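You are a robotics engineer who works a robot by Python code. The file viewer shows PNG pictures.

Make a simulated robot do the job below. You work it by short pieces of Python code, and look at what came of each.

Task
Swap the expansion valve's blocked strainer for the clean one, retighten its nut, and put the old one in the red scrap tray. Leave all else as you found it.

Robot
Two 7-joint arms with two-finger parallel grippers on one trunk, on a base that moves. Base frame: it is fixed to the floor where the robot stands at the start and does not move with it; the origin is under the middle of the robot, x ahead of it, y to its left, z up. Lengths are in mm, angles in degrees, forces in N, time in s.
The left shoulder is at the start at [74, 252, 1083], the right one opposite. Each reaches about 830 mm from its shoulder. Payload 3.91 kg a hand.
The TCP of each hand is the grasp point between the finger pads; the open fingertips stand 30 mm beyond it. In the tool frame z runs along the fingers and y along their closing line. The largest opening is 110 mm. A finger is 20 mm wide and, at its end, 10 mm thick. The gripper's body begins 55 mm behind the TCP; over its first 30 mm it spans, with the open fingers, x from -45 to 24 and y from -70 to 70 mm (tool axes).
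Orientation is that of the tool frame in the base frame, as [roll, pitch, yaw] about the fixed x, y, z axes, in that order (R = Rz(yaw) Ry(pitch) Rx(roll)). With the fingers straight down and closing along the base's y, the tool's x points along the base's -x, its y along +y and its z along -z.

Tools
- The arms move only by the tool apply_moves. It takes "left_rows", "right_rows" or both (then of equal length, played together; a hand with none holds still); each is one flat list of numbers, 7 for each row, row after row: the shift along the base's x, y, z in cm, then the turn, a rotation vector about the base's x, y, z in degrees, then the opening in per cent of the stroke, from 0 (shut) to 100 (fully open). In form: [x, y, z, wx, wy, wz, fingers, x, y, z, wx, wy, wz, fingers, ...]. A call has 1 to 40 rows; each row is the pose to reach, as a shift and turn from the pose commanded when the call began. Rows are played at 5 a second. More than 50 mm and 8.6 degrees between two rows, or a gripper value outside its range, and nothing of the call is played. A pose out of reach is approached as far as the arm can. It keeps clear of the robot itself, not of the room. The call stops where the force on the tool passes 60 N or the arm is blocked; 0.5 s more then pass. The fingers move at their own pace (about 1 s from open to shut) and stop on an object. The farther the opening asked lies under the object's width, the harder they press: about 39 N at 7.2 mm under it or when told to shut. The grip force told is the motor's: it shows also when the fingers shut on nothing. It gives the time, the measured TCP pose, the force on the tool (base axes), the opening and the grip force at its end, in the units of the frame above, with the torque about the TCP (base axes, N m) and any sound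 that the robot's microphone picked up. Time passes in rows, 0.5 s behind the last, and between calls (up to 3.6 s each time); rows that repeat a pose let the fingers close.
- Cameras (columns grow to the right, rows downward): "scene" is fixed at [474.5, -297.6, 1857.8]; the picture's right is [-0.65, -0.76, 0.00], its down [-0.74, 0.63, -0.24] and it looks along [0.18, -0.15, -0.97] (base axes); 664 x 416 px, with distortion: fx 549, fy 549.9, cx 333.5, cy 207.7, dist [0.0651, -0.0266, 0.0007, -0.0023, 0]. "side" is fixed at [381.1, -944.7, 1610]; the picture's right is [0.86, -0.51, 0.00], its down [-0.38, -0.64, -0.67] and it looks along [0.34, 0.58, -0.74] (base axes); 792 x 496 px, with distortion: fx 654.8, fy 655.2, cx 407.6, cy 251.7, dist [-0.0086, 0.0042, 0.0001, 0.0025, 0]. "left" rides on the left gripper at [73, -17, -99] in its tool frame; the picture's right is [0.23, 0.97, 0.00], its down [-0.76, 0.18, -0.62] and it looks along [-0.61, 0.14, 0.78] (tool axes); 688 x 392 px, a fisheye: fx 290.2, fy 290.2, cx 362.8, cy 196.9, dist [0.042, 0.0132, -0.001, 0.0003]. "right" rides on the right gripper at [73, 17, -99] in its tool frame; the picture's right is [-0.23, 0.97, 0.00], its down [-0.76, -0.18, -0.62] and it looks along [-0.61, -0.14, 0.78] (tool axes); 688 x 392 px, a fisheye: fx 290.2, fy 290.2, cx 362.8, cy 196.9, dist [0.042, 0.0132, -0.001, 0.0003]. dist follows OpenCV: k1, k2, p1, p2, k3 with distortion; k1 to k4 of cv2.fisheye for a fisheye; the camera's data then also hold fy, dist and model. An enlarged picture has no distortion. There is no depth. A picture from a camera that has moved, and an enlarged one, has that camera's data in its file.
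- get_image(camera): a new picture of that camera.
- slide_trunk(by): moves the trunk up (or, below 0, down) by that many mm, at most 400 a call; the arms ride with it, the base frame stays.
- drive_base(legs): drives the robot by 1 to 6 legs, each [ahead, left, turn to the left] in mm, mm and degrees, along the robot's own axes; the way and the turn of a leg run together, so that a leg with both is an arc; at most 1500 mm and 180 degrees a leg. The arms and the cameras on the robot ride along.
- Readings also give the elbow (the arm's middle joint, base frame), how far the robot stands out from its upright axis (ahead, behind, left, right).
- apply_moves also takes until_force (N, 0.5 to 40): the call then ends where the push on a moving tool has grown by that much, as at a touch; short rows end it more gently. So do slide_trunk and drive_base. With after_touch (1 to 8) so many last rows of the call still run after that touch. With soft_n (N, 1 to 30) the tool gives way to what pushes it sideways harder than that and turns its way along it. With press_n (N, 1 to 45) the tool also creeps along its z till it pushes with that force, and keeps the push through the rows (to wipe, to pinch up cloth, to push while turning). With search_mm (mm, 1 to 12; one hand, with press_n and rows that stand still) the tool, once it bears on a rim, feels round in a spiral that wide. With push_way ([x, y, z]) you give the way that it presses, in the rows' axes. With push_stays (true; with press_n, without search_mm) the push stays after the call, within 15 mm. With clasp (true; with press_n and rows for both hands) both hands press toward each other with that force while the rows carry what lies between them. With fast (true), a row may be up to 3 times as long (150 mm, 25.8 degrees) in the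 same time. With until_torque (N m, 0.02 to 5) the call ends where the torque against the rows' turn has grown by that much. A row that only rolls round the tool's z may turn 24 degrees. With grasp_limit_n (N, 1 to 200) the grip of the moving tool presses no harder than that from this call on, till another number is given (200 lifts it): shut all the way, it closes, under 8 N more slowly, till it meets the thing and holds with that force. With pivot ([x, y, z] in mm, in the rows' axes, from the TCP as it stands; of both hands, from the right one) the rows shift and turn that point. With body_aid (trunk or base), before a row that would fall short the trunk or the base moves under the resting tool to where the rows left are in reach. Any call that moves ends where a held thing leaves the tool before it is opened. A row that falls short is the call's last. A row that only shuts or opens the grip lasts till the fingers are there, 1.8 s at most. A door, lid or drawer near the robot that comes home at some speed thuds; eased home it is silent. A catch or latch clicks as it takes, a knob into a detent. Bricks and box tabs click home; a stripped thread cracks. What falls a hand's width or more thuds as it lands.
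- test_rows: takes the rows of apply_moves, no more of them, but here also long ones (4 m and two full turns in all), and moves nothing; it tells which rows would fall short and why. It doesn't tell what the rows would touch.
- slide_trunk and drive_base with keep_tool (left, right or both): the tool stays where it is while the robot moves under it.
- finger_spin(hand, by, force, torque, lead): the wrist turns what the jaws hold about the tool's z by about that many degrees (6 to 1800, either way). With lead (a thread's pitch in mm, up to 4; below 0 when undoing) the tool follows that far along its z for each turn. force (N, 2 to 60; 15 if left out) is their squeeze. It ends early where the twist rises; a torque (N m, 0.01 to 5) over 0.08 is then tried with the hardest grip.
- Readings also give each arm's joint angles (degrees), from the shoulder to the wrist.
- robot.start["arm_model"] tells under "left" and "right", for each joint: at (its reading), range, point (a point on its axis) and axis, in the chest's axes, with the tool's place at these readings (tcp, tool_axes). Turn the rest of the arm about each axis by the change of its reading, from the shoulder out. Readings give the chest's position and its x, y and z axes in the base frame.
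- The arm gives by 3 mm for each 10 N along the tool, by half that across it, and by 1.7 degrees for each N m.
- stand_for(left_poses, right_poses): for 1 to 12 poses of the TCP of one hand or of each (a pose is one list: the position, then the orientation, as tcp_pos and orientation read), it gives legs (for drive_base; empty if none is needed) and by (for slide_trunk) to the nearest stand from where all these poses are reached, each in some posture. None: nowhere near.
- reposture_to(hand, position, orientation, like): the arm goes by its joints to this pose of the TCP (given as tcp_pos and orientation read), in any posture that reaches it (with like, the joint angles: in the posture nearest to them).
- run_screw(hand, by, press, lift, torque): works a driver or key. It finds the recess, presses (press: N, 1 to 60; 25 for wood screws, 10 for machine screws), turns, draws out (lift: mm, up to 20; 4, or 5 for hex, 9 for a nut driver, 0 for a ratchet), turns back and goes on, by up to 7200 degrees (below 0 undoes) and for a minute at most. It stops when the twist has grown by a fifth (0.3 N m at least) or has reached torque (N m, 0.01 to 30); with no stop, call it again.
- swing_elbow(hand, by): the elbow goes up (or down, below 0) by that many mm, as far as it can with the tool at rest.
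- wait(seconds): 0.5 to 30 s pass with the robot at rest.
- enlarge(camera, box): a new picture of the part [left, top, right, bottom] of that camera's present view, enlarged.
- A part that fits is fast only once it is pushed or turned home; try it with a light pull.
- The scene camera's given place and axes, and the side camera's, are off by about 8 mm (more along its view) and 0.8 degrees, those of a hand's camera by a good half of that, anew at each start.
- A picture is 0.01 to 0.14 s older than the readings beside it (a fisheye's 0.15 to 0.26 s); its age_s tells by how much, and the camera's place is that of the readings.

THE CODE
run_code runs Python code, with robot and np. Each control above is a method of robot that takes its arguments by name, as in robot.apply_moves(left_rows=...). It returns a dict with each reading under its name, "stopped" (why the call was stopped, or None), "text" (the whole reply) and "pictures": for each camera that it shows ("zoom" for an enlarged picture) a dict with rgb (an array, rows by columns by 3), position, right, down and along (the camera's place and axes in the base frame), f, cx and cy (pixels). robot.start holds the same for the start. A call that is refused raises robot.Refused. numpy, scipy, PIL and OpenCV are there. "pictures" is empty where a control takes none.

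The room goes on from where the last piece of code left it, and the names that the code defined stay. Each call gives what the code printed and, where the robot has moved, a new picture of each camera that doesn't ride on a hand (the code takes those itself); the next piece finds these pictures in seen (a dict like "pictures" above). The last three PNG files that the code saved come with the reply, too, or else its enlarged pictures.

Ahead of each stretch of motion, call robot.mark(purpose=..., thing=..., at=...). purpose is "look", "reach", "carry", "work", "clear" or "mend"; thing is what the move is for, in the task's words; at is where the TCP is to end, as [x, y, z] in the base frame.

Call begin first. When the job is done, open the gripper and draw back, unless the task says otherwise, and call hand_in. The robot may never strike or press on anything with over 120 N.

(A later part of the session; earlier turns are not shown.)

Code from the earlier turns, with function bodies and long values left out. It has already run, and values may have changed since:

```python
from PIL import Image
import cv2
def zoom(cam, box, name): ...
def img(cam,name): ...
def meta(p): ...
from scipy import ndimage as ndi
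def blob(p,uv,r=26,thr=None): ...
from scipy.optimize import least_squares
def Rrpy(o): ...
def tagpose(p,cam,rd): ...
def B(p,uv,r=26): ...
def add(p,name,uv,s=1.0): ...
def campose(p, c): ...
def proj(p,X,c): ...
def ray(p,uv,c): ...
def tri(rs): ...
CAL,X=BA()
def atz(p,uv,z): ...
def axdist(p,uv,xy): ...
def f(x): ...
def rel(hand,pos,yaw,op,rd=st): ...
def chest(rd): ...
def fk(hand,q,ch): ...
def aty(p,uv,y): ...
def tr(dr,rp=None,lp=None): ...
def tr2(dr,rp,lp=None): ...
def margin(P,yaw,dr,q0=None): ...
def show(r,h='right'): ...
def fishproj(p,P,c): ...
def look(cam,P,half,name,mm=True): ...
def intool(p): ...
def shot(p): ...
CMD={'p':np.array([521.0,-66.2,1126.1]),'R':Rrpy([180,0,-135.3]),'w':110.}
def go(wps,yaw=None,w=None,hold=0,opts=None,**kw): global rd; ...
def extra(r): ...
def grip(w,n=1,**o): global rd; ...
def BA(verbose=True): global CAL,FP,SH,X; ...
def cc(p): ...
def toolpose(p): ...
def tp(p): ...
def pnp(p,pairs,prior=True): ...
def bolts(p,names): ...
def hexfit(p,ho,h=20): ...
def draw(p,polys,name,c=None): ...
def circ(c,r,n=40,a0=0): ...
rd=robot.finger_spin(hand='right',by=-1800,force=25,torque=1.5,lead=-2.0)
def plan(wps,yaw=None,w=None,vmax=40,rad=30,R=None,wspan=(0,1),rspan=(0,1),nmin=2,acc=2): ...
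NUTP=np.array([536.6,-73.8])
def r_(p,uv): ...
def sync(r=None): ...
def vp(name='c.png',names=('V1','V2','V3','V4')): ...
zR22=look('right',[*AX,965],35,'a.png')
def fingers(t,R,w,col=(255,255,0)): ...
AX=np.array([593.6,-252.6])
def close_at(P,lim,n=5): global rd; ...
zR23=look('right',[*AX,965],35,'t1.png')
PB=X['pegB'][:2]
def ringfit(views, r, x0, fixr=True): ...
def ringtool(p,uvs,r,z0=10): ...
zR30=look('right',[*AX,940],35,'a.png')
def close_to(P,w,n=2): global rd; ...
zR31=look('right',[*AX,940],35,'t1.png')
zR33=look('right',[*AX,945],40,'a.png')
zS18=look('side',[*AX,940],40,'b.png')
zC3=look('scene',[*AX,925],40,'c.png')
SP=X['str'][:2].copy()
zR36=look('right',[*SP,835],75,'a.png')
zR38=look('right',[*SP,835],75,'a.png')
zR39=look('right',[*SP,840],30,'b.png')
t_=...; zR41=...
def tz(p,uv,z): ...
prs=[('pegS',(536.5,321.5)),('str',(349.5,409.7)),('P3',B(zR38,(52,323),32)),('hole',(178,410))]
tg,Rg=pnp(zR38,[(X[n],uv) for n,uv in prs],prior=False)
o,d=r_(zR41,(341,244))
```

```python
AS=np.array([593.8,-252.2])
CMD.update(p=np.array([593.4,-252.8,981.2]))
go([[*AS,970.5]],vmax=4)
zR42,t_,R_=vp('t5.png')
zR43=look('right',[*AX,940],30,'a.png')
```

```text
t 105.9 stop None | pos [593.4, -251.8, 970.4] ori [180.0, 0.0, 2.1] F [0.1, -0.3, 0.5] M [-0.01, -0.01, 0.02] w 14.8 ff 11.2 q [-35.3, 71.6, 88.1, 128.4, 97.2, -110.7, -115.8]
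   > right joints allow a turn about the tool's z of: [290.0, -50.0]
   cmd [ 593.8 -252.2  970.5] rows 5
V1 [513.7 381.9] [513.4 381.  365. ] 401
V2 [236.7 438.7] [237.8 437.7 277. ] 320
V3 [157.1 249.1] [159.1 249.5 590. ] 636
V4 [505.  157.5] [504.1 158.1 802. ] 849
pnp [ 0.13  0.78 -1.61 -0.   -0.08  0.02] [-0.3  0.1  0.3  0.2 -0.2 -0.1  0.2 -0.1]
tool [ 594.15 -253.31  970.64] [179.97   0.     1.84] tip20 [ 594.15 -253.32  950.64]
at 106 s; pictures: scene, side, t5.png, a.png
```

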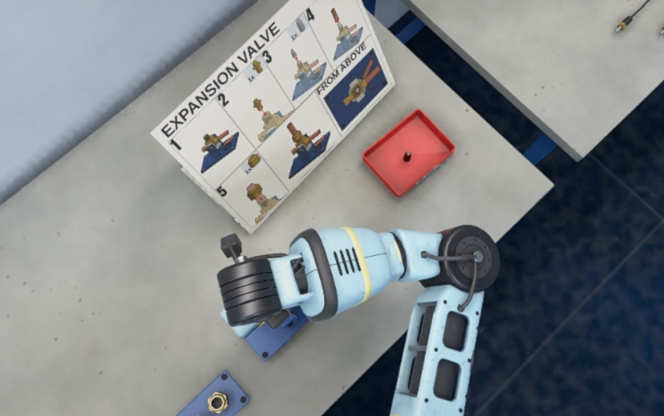

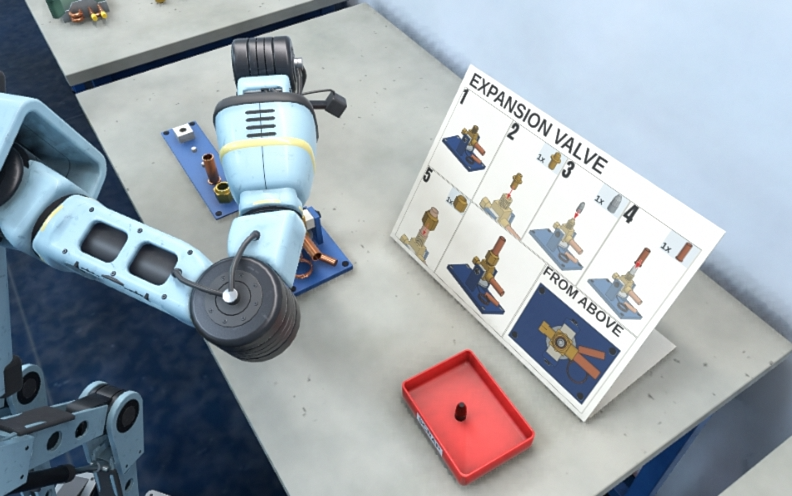

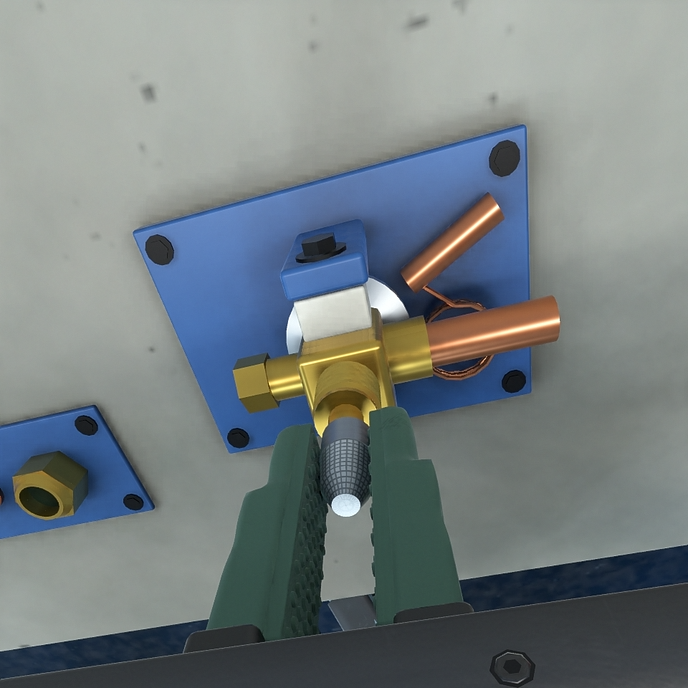

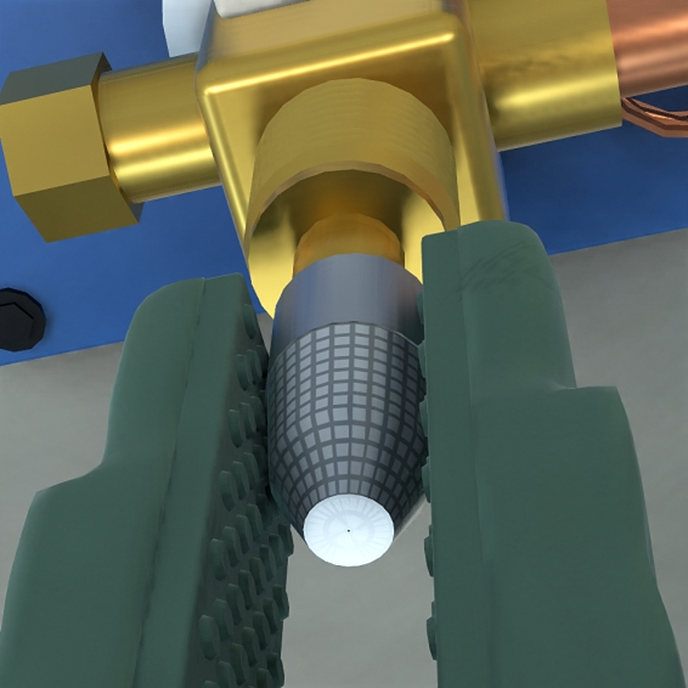

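```python
pol=[(circ([593.7,-252.2,923],5.55),(0,255,255)),(circ([593.7,-252.2,923],10),(0,255,255)),(circ([593.7,-252.2,t_[2]-34.6],7.5),(0,255,0)),(circ(t_+R_@[0,-0.2,34.6],7.5),(255,0,0))]
zR44=look('right',[*AX,932],20,'a.png')
draw(zR44,pol,'b.png')
```

```text
at 106 s; pictures: a.png, b.png
```

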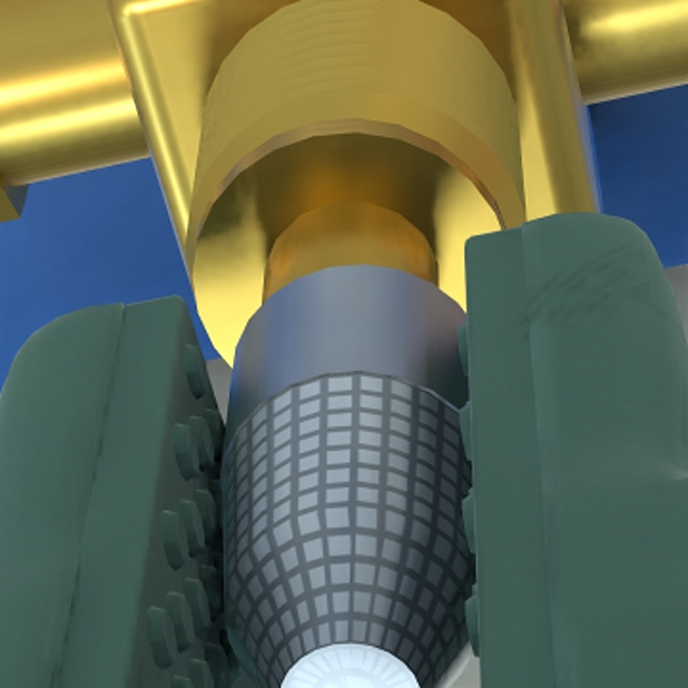

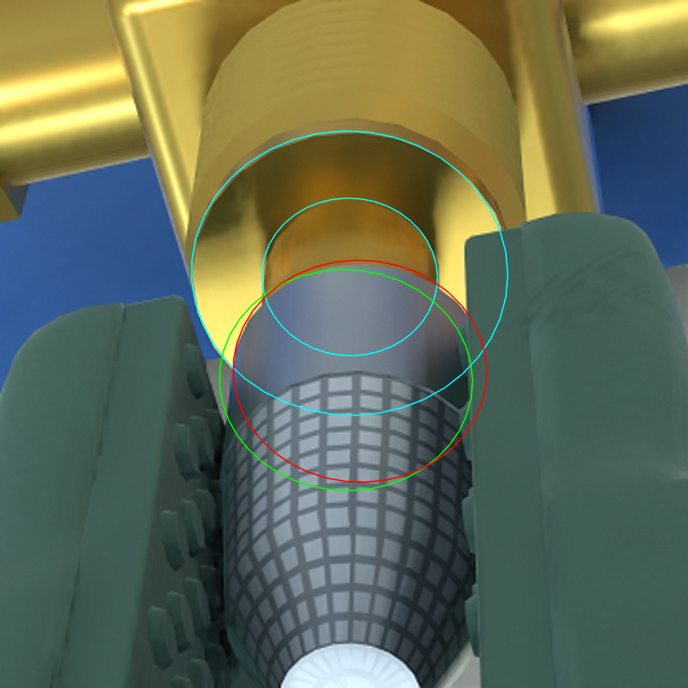

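```python
CMD.update(p=np.array([594.1,-253.0,970.2]))
go([[*AS,968.5],[*AS,954]],rad=1,vmax=1.8,acc=1,opts=dict(until_force=6))
zR45,t_,R_=vp('t5.png')
zR46=look('right',[*AX,935],30,'a.png')
```

```text
t 108.6 stop stopped in row 11 (right hand): the force on the tool changed by as much as was asked; the commanded pose now lies on the row's line, as far along as the tool got | pos [592.1, -252.5, 956.5] ori [180.0, 0.0, 2.1] F [0.2, 0.0, 0.2] M [0.0, 0.0, -0.01] w 14.8 ff 11.3 q [-35.7, 70.8, 86.0, 129.1, 95.6, -108.7, -116.1]
   > right joints allow a turn about the tool's z of: [290.0, -50.0]
   > stopped in row 11 (right hand): the force on the tool changed by as much as was asked; the commanded pose now lies on the row's line, as far along as the tool got
   cmd [ 593.8 -252.2  955.9] rows 11
V1 [509.7 377.3] [510.4 378.2 337. ] 377
V2 [239.8 431.6] [242.5 432.4 251. ] 297
V3 [160.2 248.1] [164.4 251.2 564. ] 613
V4 [503.5 158.1] [504.  161.8 780. ] 831
pnp [-0.62  0.16 -2.01  0.06 -0.11  0.06] [ 0.1  0.1 -0.1 -0.1  0.   0. ]
tool [ 594.23 -252.35  957.03] [179.95   0.06   1.84] tip20 [ 594.21 -252.37  937.03]
at 109 s; pictures: scene, side, t5.png, a.png
```

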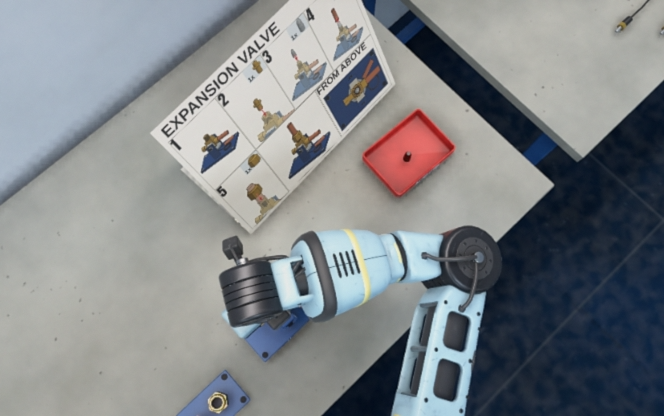

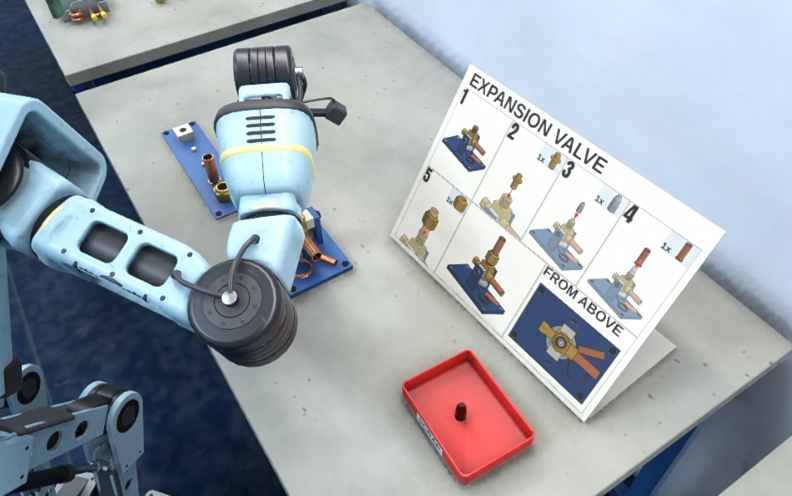

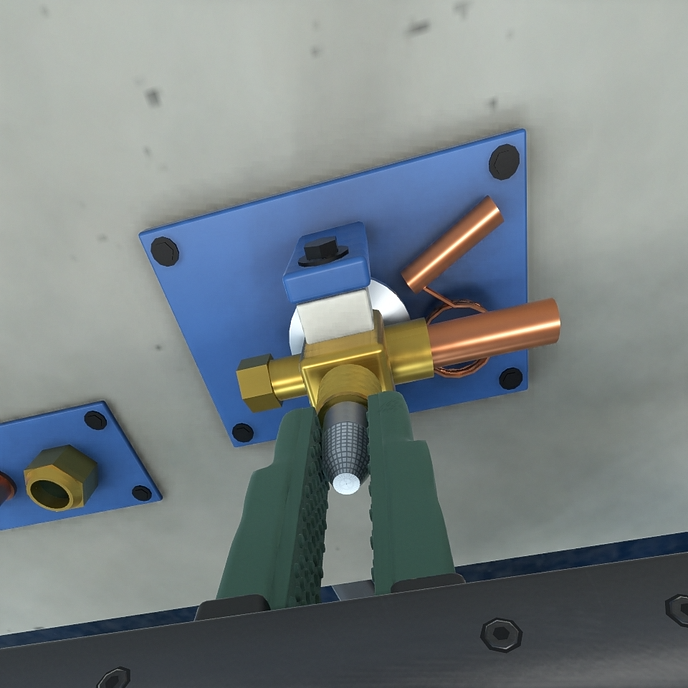

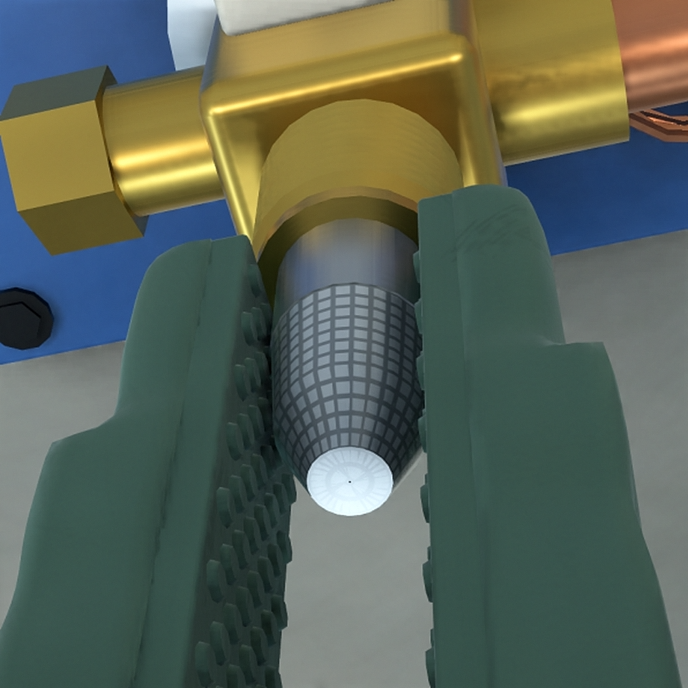

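```python
print('top in tool',tz(zR46,(350,482),2.5),'bottom',tz(zR46,(353,219),34.5))
def rect(p,c,z,half=16,n=640):
    g=np.linspace(-half,half,n); yy,xx=np.meshgrid(-g,-g)
    P=np.stack([c[0]+xx,c[1]+yy,np.full_like(xx,z)],-1); uv=proj(p,P,cc(p)).astype(np.float32)
    return cv2.remap(p['rgb'],uv[...,0],uv[...,1],cv2.INTER_CUBIC)
ims=[rect(p,[593.7,-252.2],923,16,480) for p in (zR30,zR31,zR46)]
for im in ims:
    for r in (7.5,10): cv2.circle(im,(240,240),int(r*15),(0,255,255),1,cv2.LINE_AA)
Image.fromarray(np.hstack(ims)).save('a.png')
```

```text
top in tool [-0.1  -0.13  2.5 ] bottom [ 6.77  1.21 34.5 ]
at 109 s; pictures: a.png
```

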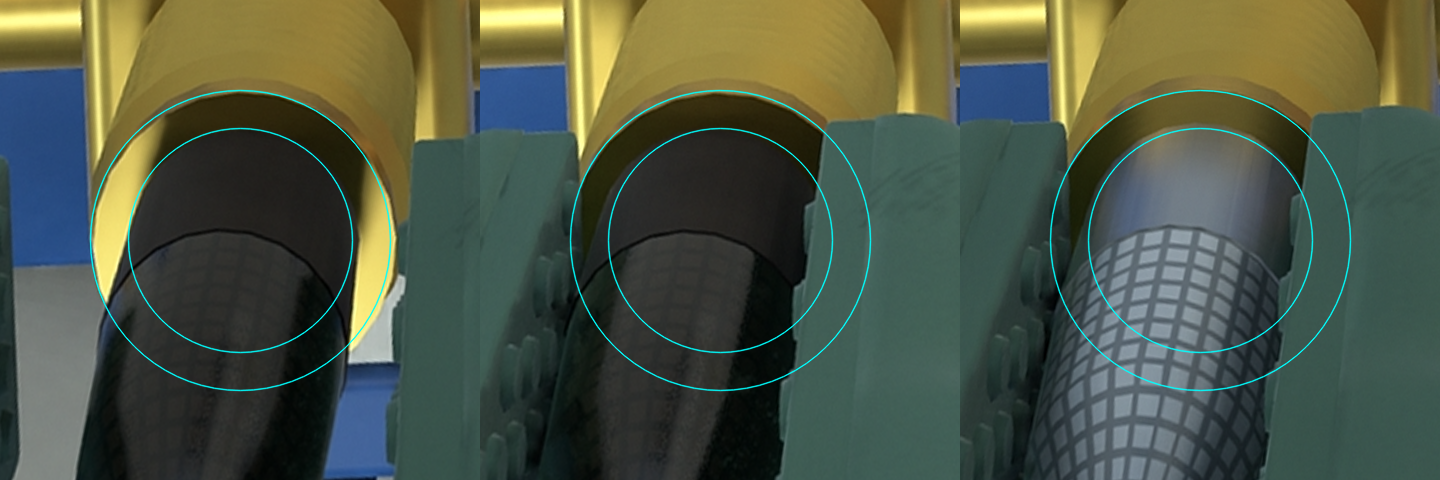

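```python
def topdot(p,guess):
    g=p['rgb'].astype(float).mean(2); u,v=map(int,guess); sub=ndi.gaussian_filter(g[v-12:v+13,u-12:u+13],0.8); k=np.unravel_index(sub.argmin(),sub.shape); return (u-12+k[1],v-12+k[0])
for p in (zR31,zR33):
    g=proj(intool(p),[0.55,-0.04,2],CAL['right']); uv=topdot(p,g); print(g.round(1),uv,tz(p,uv,2.0))
Image.fromarray(zR31['rgb']).save('a.png')
```

```text
[344.  424.5] (np.int64(343), np.int64(424)) [ 0.64 -0.13  2.  ]
[327.5 549. ] (np.int64(327), np.int64(549)) [ 0.56 -0.09  2.  ]
at 109 s; pictures: a.png
```

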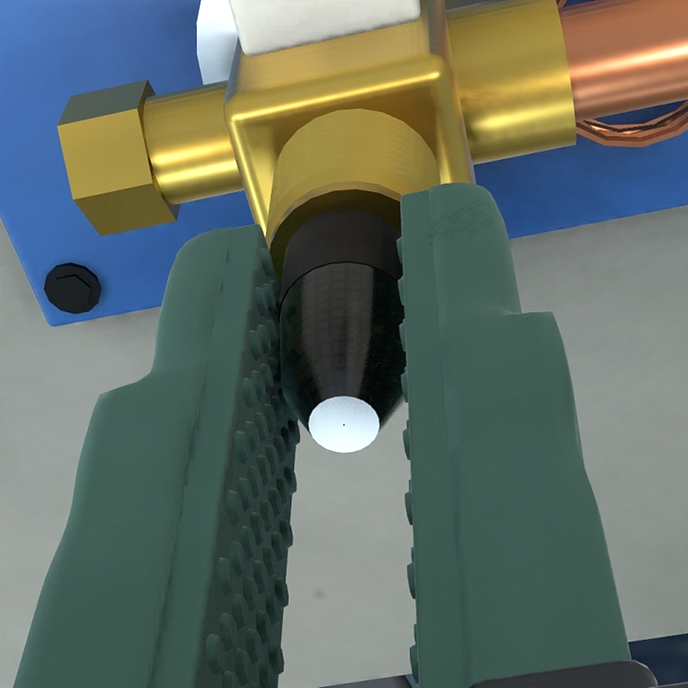

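```python
robot.mark(purpose='clear',thing="the clean strainer",at=[*AS,995])
grip(29)
CMD.update(p=np.array([594.1,-252.3,956.8]),R=Rrpy([179.96,0.04,1.9]))
robot.mark(purpose='reach',thing="the valve's copper tube",at=[*PB,881])
go([[594.1,-252.3,1020],[*PB,1010],[*PB,900]],rad=[25,80],vmax=38,acc=2.5)
zR47=look('right',[*PB,835],85,'a.png')
for n in ['pegB','pegS','P4','P1']: print(n,proj(zR47,X[n],CAL['right']).round(1))
zS21=look('side',[*AX,935],40,'b.png')
zL9=look('left',[*PB,850],45,'c.png')
```

```text
t 109.2 stop None | pos [592.0, -252.5, 956.4] ori [180.0, 0.0, 2.0] F [-0.4, 0.0, 0.3] M [-0.02, 0.0, -0.01] w 28.8 ff 0.1 q [-35.8, 70.8, 86.1, 129.1, 95.7, -108.7, -116.1]
   > right_mean force: [0.15, -0.19, 0.1]
   > right joints allow a turn about the tool's z of: [290.0, -50.0]
t 112.1 stop None | pos [535.6, -24.7, 902.7] ori [180.0, 0.0, 2.1] F [-0.1, 0.1, 0.5] M [-0.05, 0.01, 0.01] w 28.8 ff 0.0 q [-47.2, 111.9, 79.3, 129.2, 93.4, -87.4, -76.7]
   > right joints allow a turn about the tool's z of: [250.0, -90.0]
   cmd [534.5 -23.9 900. ] rows 13
pegB [349.8 372. ]
pegS [198.1 404.3]
P4 [621.5 212.5]
P1 [614.2 386.9]
at 112 s; pictures: scene, side, a.png, b.png, c.png
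```

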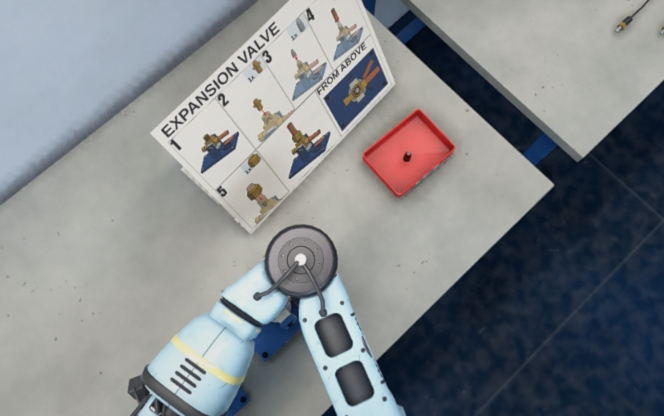

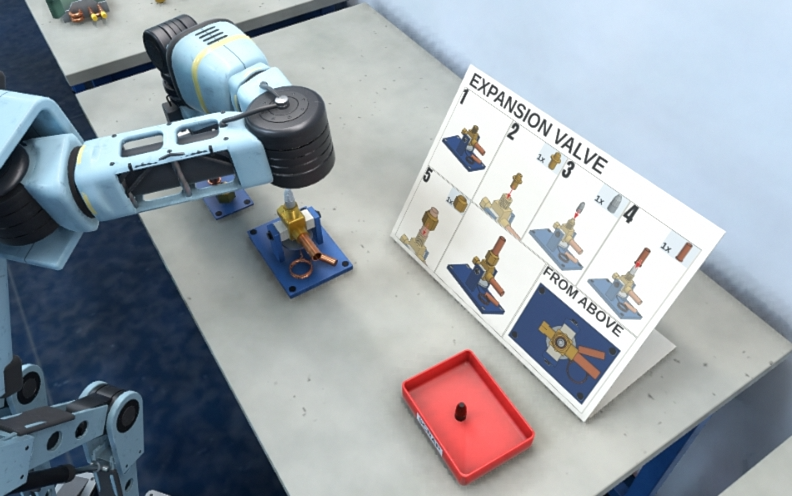

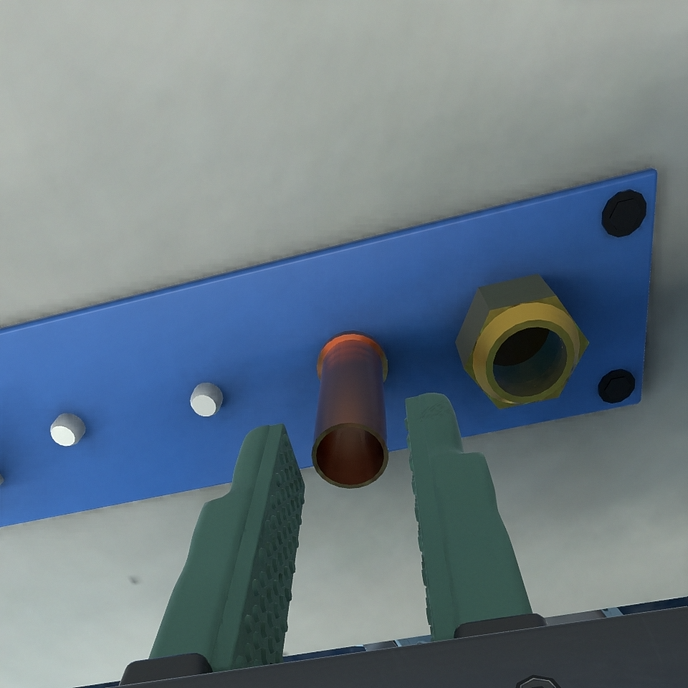

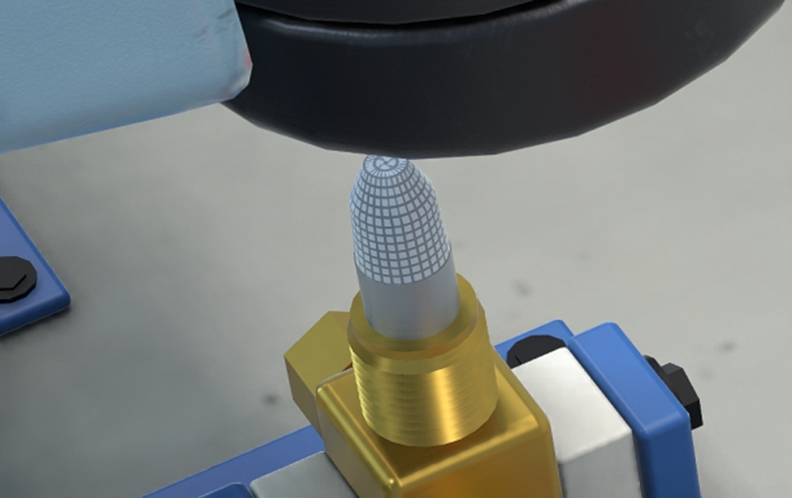

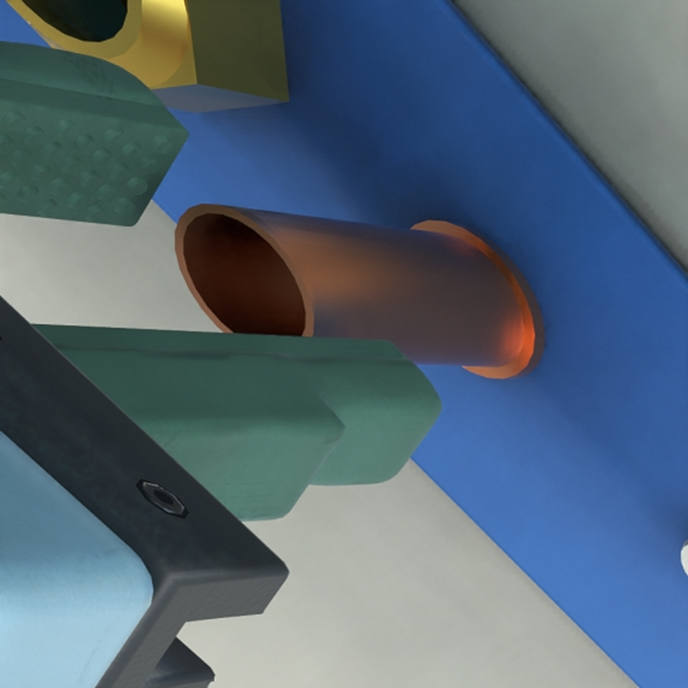

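```python
print(rd['right_elbow'], fk('right',rd['right_joint angles'],chest(rd))[2].round())
print('new str top',axdist(zS21,(385.5,162.5),AX))
PN=X['str'].copy(); PN[2]=828.7
def pp(p,prs): return pnp(p,[((PN if n=='pegN' else X[n]),uv) for n,uv in prs],prior=False)
t_,R_=pp(zR47,[('pegS',(203.5,405)),('pegN',(63,436)),('P1',B(zR47,(616,386),28)),('P4',B(zR47,(624,213),32))])
tt=ringfit([(zR47,[(312,456),(389,455),(350,422.5),(350,488.5),(323,432),(378,478)],0),(zL9,[(175,241),(205,204),(314,318),(277,237),(197,303)],0)],9.3,[*PB,877],False)
tb=ringfit([(zR47,[(317,367),(388,366),(352,334)],0),(zL9,[(432,220),(499,378),(535,335),(500,256)],0)],11.2,[*PB,825],False)
```

```text
[586.6, -328.2, 1103.8] [[ 222. -173. 1079.]
 [ 271. -222. 1079.]
 [ 362. -262. 1087.]
 [ 587. -328. 1104.]
 [ 589. -226. 1101.]
 [ 534.  -25. 1092.]
 [ 534.  -25. 1037.]]
new str top (0.23, 955.2)
pnp [-1.31 -0.38 -1.71 -0.23 -0.05  0.22] [ 0.2 -0.5 -0.3  0.1  0.9  0.3 -0.7  0.1]
tool [535.56 -23.85 903.69] [179.79   0.28   1.72] tip20 [535.47 -23.93 883.69]
ring [534.11 -23.2  876.94   9.57] [-0.11  0.02 -0.01  0.06 -0.04 -0.12 -0.05 -0.26 -0.15  0.4   0.27]
ring [534.14 -23.13 824.87  11.19] [-0.15  0.24 -0.12 -0.19  0.18  0.06 -0.02]
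at 112 s; pictures: none, as the robot has not moved
```

```python
TB=np.array([534.1,-23.2])
CMD.update(p=np.array([535.4,-24.4,902.0]))
go([[*TB,881]],vmax=8,w=25)
zR48=look('right',[*PB,835],85,'a.png')
for n,P in [('pegN',PN)]+[(n,X[n]) for n in ['pegS','P4','P1']]: print(n,proj(zR48,P,CAL['right']).round(1))
print(rd['right_elbow'])
```

```text
t 113.6 stop None | pos [531.8, -22.7, 880.2] ori [180.0, 0.1, 2.1] F [-0.3, -0.4, 1.2] M [0.02, -0.02, -0.01] w 25.6 ff 0.1 q [-49.2, 112.6, 77.0, 129.3, 90.4, -84.6, -75.8]
   > right joints allow a turn about the tool's z of: [240.0, -90.0]
   cmd [534.1 -23.2 881. ] rows 5
pegN [ 62.7 419.4]
pegS [198.5 390.8]
P4 [613.5 207.9]
P1 [598.9 374.3]
[588.4, -325.6, 1099.5]
at 114 s; pictures: scene, side, a.png
```

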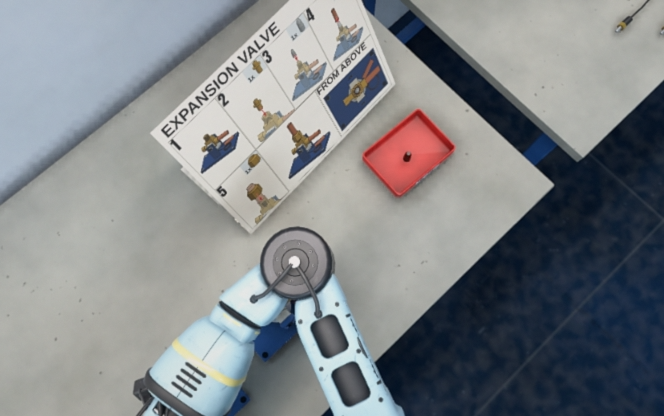

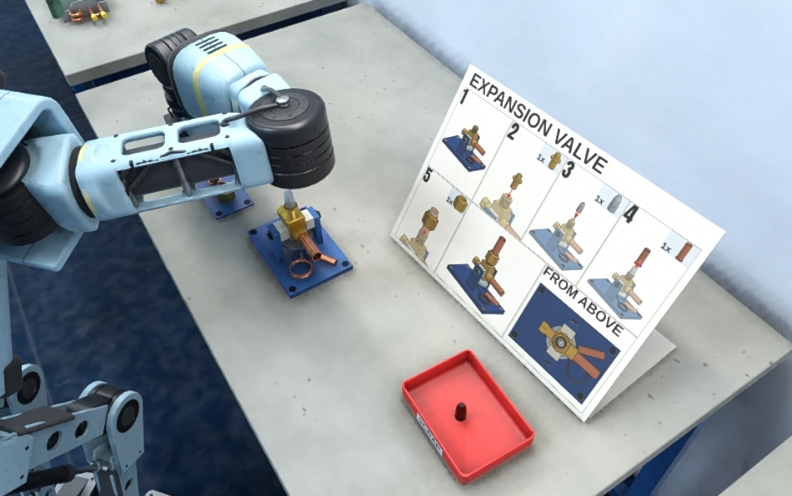

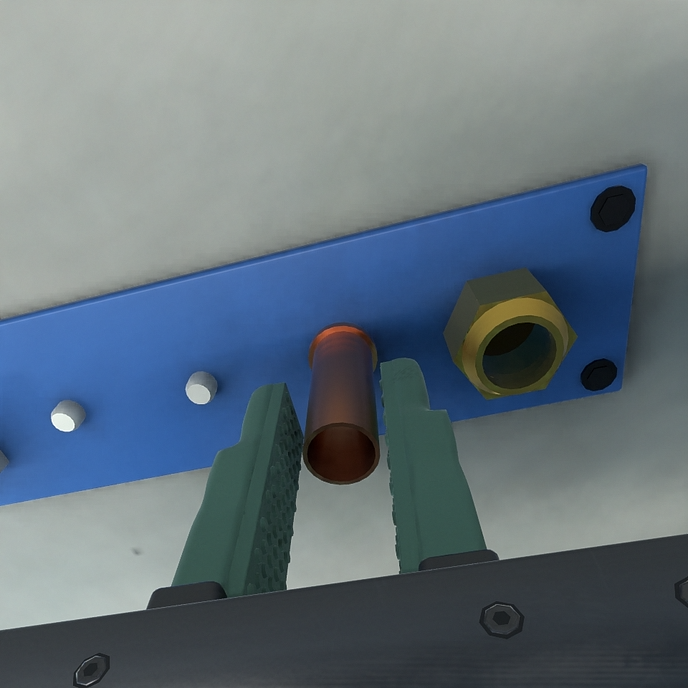

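```python
t_,R_=pp(zR48,[('pegS',(198.5,394.5)),('pegN',(63,422.5)),('P1',B(zR48,(598,375),28)),('P4',B(zR48,(613,208),32))])
assert np.linalg.norm(t_[:2]-TB)<2.2
CMD.update(p=np.array([t_[0],t_[1],880.5]))
close_to([*TB,880.5],14.0)
zR49=look('right',[*PB,835],85,'a.png'); zR50=look('right',[*PB,860],35,'t6.png')
for n,P in [('pegN',PN)]+[(n,X[n]) for n in ['pegS','P4','P1']]: print(n,proj(zR49,P,CAL['right']).round(1))
if 16<rd['right_grip_width']<20 and rd['right_finger_force']>10:
    robot.mark(purpose='carry',thing="the valve's copper tube",at=[*AX,982])
    go([[*TB,1045],[*AS,1042],[*AS,1020]],rad=[125,18],vmax=34,acc=3)
    zR51,t_,R_=vp('t5.png')
    zR52=look('right',[*AX,975],40,'b.png')
    zS22=look('side',[*AX,955],45,'c.png')
    Image.fromarray(zR49['rgb']).save('a.png')
    print(rd['right_elbow'])
```

```text
pnp [-0.04 -1.3  -0.18 -0.24 -0.03  0.39] [-0.1 -2.1 -0.1  1.3  0.9  0.3 -0.6  0.4]
tool [533.15 -22.08 879.71] [179.73   0.36   1.67] tip20 [533.03 -22.17 859.71]
t 114.4 stop None | pos [533.6, -23.2, 879.7] ori [180.0, 0.1, 2.1] F [0.1, -0.6, 1.0] M [0.0, -0.02, 0.0] w 18.2 ff 19.5 q [-49.1, 112.4, 76.9, 129.2, 90.4, -84.6, -76.0]
   > right_mean force: [-0.16, -0.59, 0.51]
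   > right joints allow a turn about the tool's z of: [240.0, -90.0]
pegN [ 65.3 423.4]
pegS [201.3 394.6]
P4 [616.2 211.3]
P1 [603.2 377.3]
t 118.3 stop None | pos [593.4, -252.2, 1020.0] ori [-179.9, 0.1, 2.1] F [0.6, -0.9, 0.1] M [0.02, 0.01, -0.03] w 18.2 ff 19.6 q [-50.6, 74.7, 109.0, 125.2, 104.6, -113.2, -114.8]
   > right joints allow a turn about the tool's z of: [280.0, -50.0]
   cmd [ 593.8 -252.2 1020. ] rows 15
V1 [525.  388.9] [525.5 389.6 452. ] 492
V2 [224.1 453.3] [226.8 453.5 356. ] 404
V3 [144.6 240.5] [148.6 243.  688. ] 732
V4 [510.6 143.3] [511.  146.5 896. ] 931
pnp [-0.2   0.55 -2.26  0.02 -0.11 -0.02] [-0.1 -0.   0.1  0.2 -0.1 -0.1  0.1 -0. ]
tool [ 594.55 -252.45 1022.67] [-179.9     0.18    1.97] tip20 [ 594.49 -252.41 1002.67]
[458.8, -498.3, 1082.0]
at 118 s; pictures: scene, side, b.png, c.png, a.png
```

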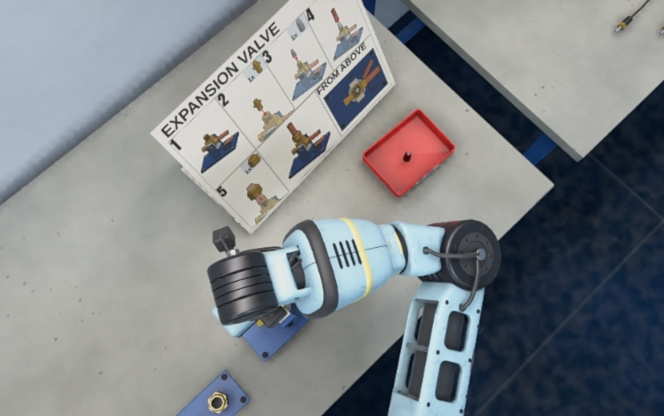

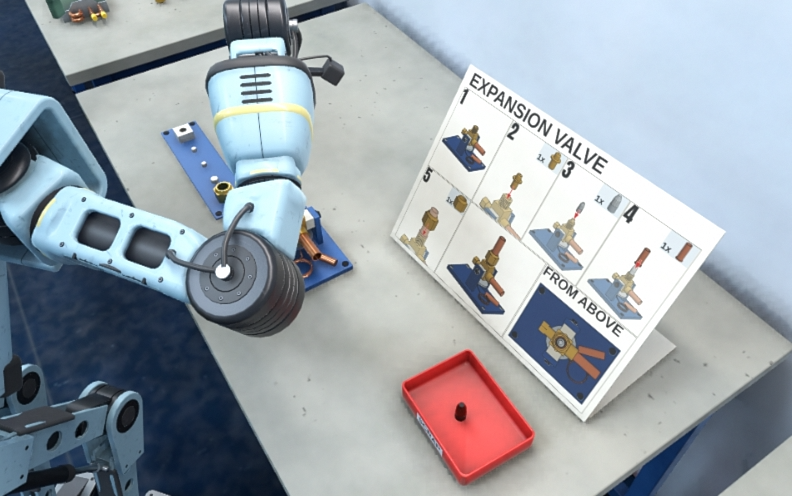

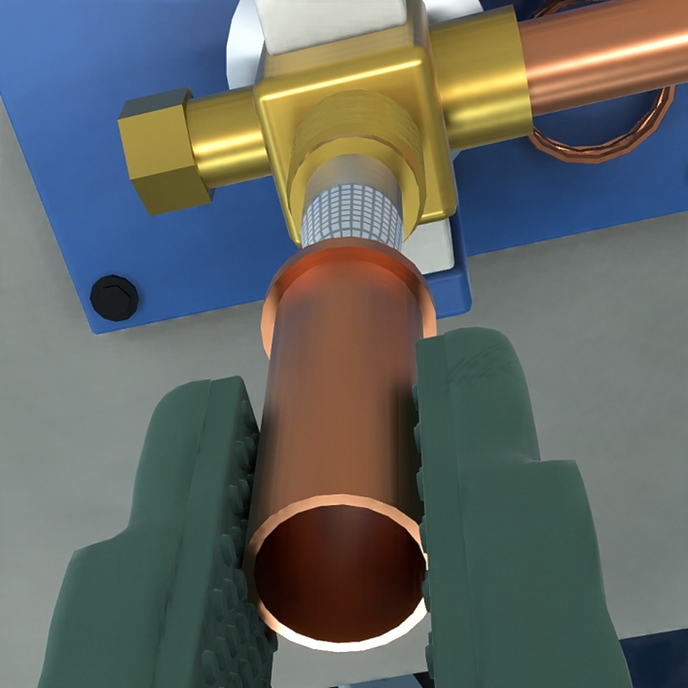

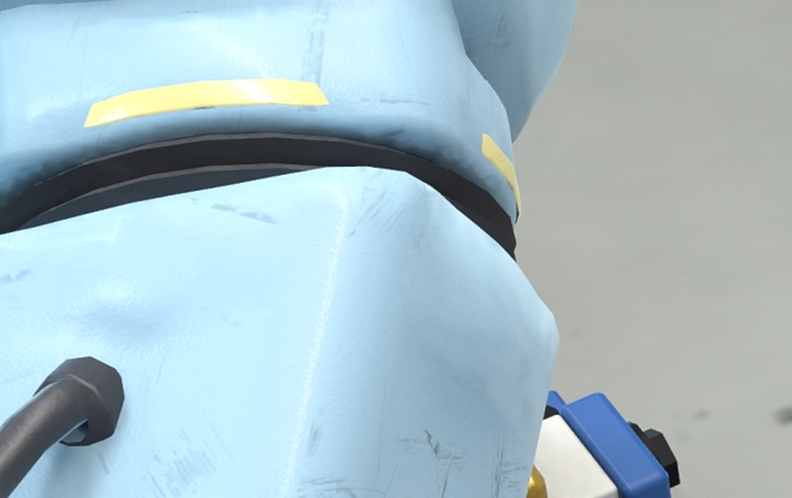

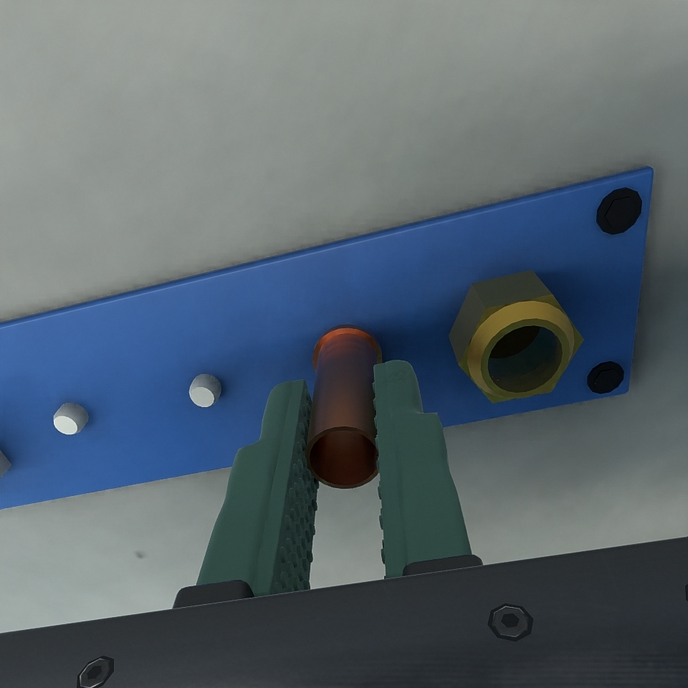

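```python
def rectt(p,z,half=16,n=400):
    g=np.linspace(-half,half,n); yy,xx=np.meshgrid(g,-g)
    P=np.stack([xx,yy,np.full_like(xx,z)],-1); uv=proj(intool(p),P,CAL['right']).astype(np.float32)
    return cv2.remap(p['rgb'],uv[...,0],uv[...,1],cv2.INTER_CUBIC)
rows_=[]
for z,r in ((55.5,11.2),(3,9.5)):
    ims=[rectt(p,z) for p in (zR23,zR50,zR52)]
    for im in ims: cv2.circle(im,(200,200),int(r*12.5),(0,255,255),1,cv2.LINE_AA)
    rows_.append(np.hstack(ims))
Image.fromarray(np.vstack(rows_)).save('a.png')
```

```text
at 118 s; pictures: a.png
```

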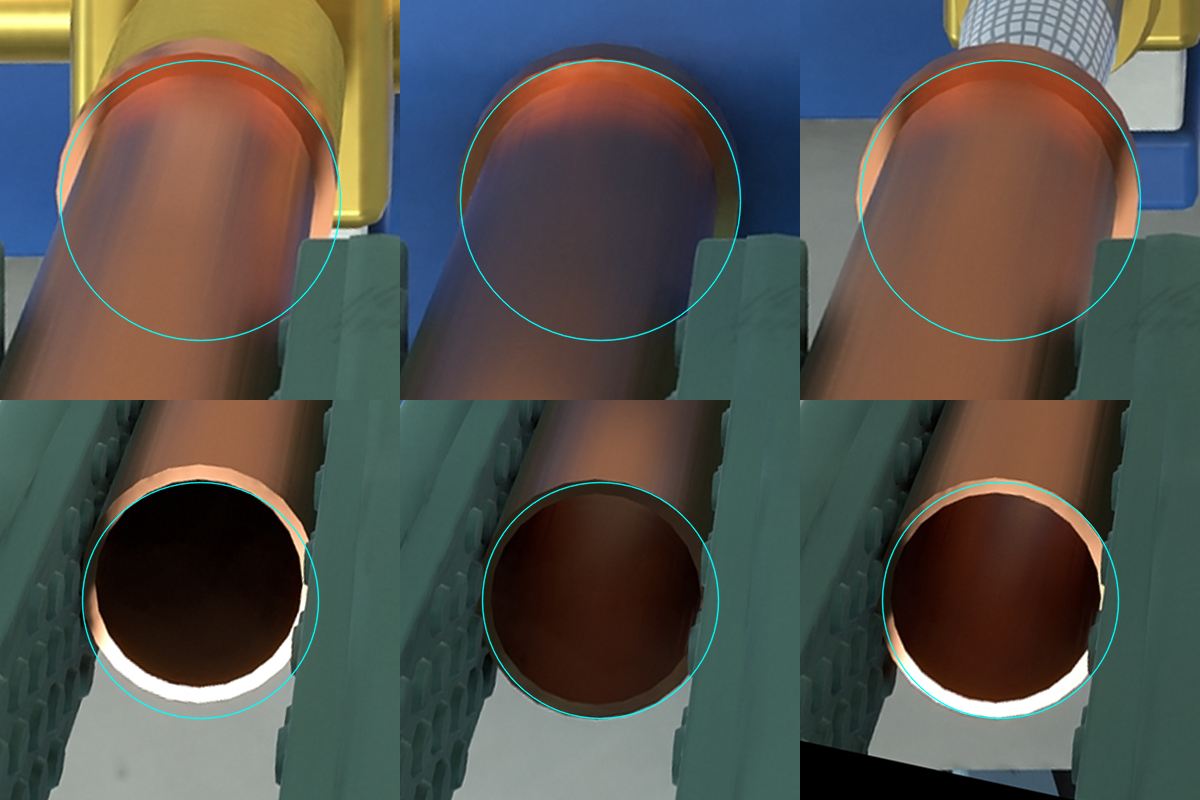

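```python
AT=np.array([593.8,-252.5])
CMD.update(p=np.array([594.3,-252.2,1020.0]))
go([[*AT,1014],[*AT,978]],rad=2,vmax=3.6,acc=1.5,opts=dict(until_force=5))
zR53,t_,R_=vp('t5.png')
zR54=look('right',[*AX,950],35,'a.png')
ims=[rect(p,[593.7,-252.2],925.5,16,480) for p in (zR22,zR23,zR54)]
for im in ims: cv2.circle(im,(240,240),int(11.2*15),(0,255,255),1,cv2.LINE_AA)
Image.fromarray(np.hstack(ims)).save('b.png')
```

```text
t 121.7 stop stopped in row 14 (right hand): the force on the tool changed by as much as was asked; the commanded pose now lies on the row's line, as far along as the tool got | pos [591.7, -251.0, 980.3] ori [-179.9, 0.1, 2.1] F [0.3, 0.6, 1.2] M [0.02, -0.03, -0.01] w 18.2 ff 19.3 q [-51.2, 71.7, 102.1, 128.0, 100.5, -106.8, -116.2]
   > right joints allow a turn about the tool's z of: [290.0, -50.0]
   > stopped in row 14 (right hand): the force on the tool changed by as much as was asked; the commanded pose now lies on the row's line, as far along as the tool got
   cmd [ 593.8 -252.5  980.4] rows 14
V1 [513.9 382.3] [510.9 382.8 381. ] 425
V2 [230.5 440.7] [228.2 441.4 290. ] 340
V3 [151.6 244.7] [148.9 246.2 616. ] 663
V4 [504.9 151.4] [500.8 153.3 836. ] 876
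pnp [ 0.9  -0.23 -0.71 -0.01  0.06  0.08] [-0.5  0.2  0.3  0.3  0.1 -0.1  0.1 -0.3]
tool [ 593.13 -252.84  981.03] [179.97   0.1    1.94] tip20 [ 593.1  -252.85  961.03]
at 122 s; pictures: scene, side, t5.png, a.png, b.png
```

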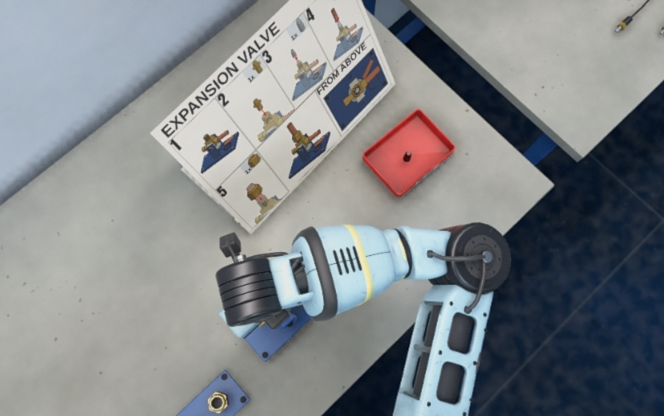

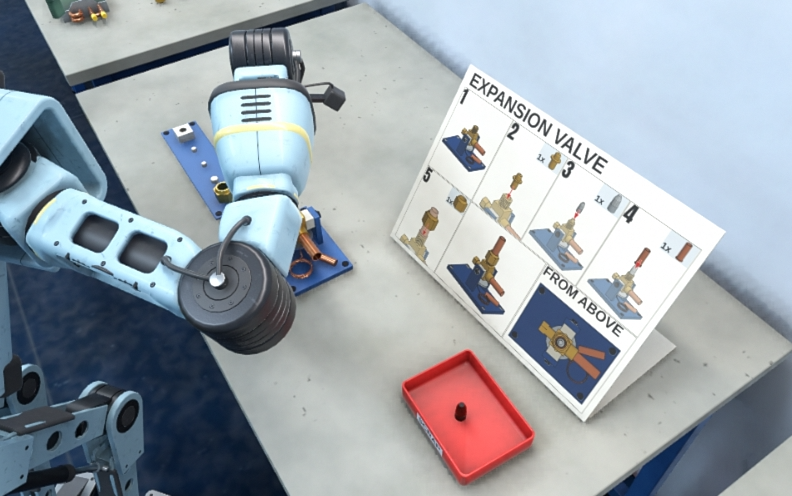

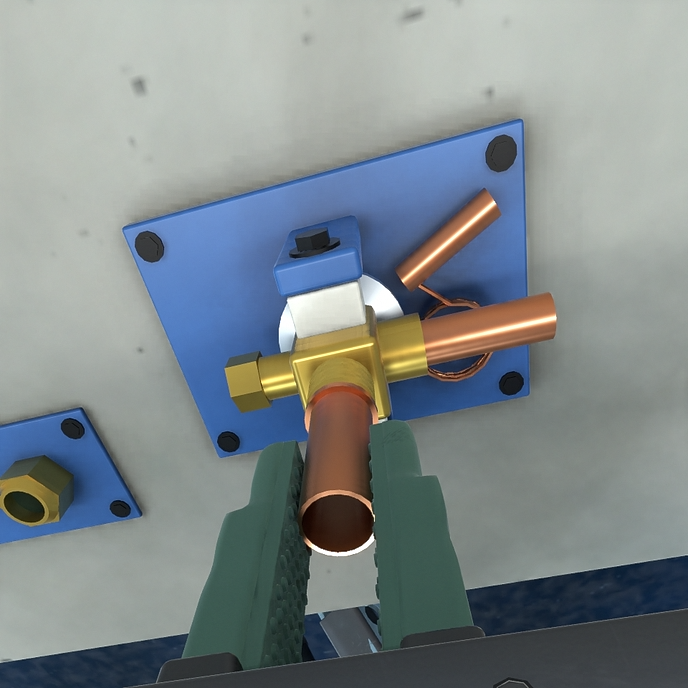

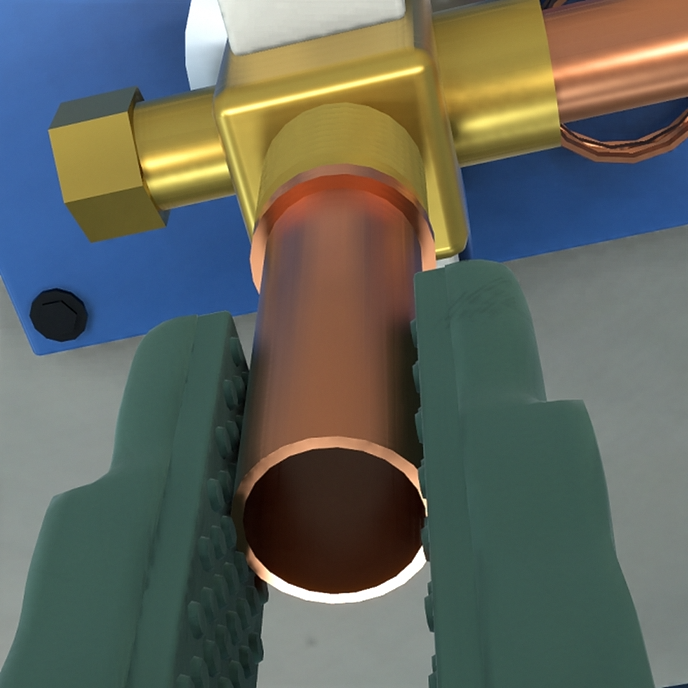

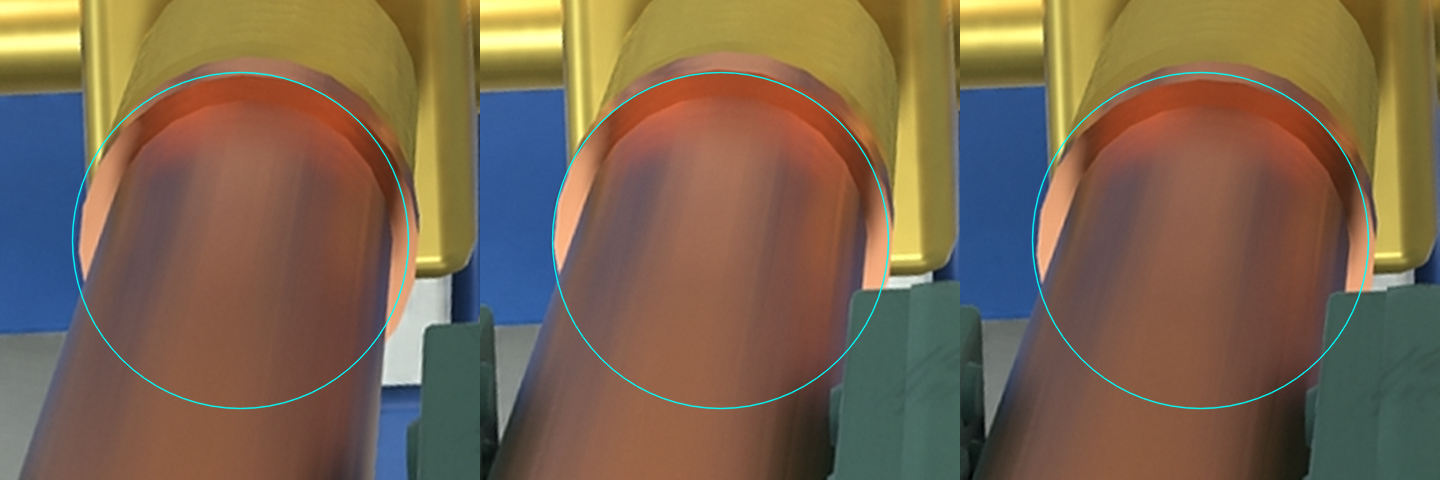

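```python
tg,Rg=pp(zR49,[('pegS',(202.5,397)),('pegN',(66,425)),('P1',B(zR49,(605,377),28)),('P4',B(zR49,(619,211),32))])
ho=[((534,271),0,0),((468,285),1,0),((551,299),0,1),((479,314),1,1),((583,342),-1,1),((548,391),-2,1),((486,404),3,1),((451,367),2,1)]
def f(x):
    r=[]
    for uv,k,top in ho:
        a=np.radians(x[2]+60*(k-1)); r+=list(proj(zR49,[x[0]+17.32*np.cos(a),x[1]+17.32*np.sin(a),821.7+20*top],cc(zR49))-uv)
    return r
s=least_squares(f,[537,-73,32]); print(s.x.round(2),np.round(s.fun,1))
NP=s.x[:2].copy(); NY=s.x[2]
assert np.linalg.norm(NP-NUTP)<4 and abs(NY-32.3)<5
robot.mark(purpose='clear',thing="the valve's copper tube",at=[*AT,1020])
grip(30)
CMD.update(p=np.array([593.2,-252.7,981.0]),R=Rrpy([180,0.1,1.95]))
robot.mark(purpose='reach',thing="the expansion valve's nut",at=[*NP,855])
go([[593.2,-252.7,1045],[*NP,1035],[*NP,880]],rad=[28,90],vmax=38,acc=2.5,yaw=NY,w=44,rspan=(0.15,0.85),wspan=(0.2,0.5))
zR55=look('right',[*NP,830],70,'a.png')
for n,P in [('pegN',PN)]+[(n,X[n]) for n in ['pegB','pegS','P4','P1']]: print(n,proj(zR55,P,CAL['right']).round(1))
zS23=look('side',[*AX,945],50,'b.png')
print(rd['right_elbow'])
```

```text
pnp [-0.75 -1.11  0.39 -0.24  0.04  0.25] [-0.2 -2.1  0.1  1.3  0.9  0.3 -0.6  0.4]
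tool [534.16 -22.97 879.85] [179.77   0.32   1.7 ] tip20 [534.05 -23.05 859.85]
[535.48 -72.69  31.68] [-5.5  1.6  1.5  0.2 -2.4 -1.7  3.7 -3.1 -3.6  0.3 -1.   2.6  2.7  0.3  4.7 -0.7]
t 122.2 stop None | pos [591.7, -251.0, 980.2] ori [-179.9, 0.1, 2.1] F [-0.8, 0.9, -0.6] M [0.0, 0.0, 0.0] w 30.0 ff 0.0 q [-51.1, 71.7, 102.1, 128.1, 100.5, -106.8, -116.2]
   > right_mean force: [-0.08, -0.15, 0.21]
   > right joints allow a turn about the tool's z of: [290.0, -50.0]
t 125.2 stop None | pos [535.7, -71.8, 879.2] ori [179.9, 0.1, 31.7] F [-0.2, -0.6, 0.4] M [0.0, -0.01, -0.01] w 43.4 ff 0.0 q [-45.7, 102.7, 72.9, 134.3, 89.2, -85.2, -110.3]
   > right joints allow a turn about the tool's z of: [280.0, -60.0]
   cmd [535.5 -72.7 880. ] rows 13
pegN [-366.6  175.5]
pegB [141.4 315.2]
pegS [-95.6 249.4]
P4 [515.5 301.7]
P1 [434.  476.6]
[565.7, -377.6, 1097.2]
at 125 s; pictures: scene, side, a.png, b.png
```

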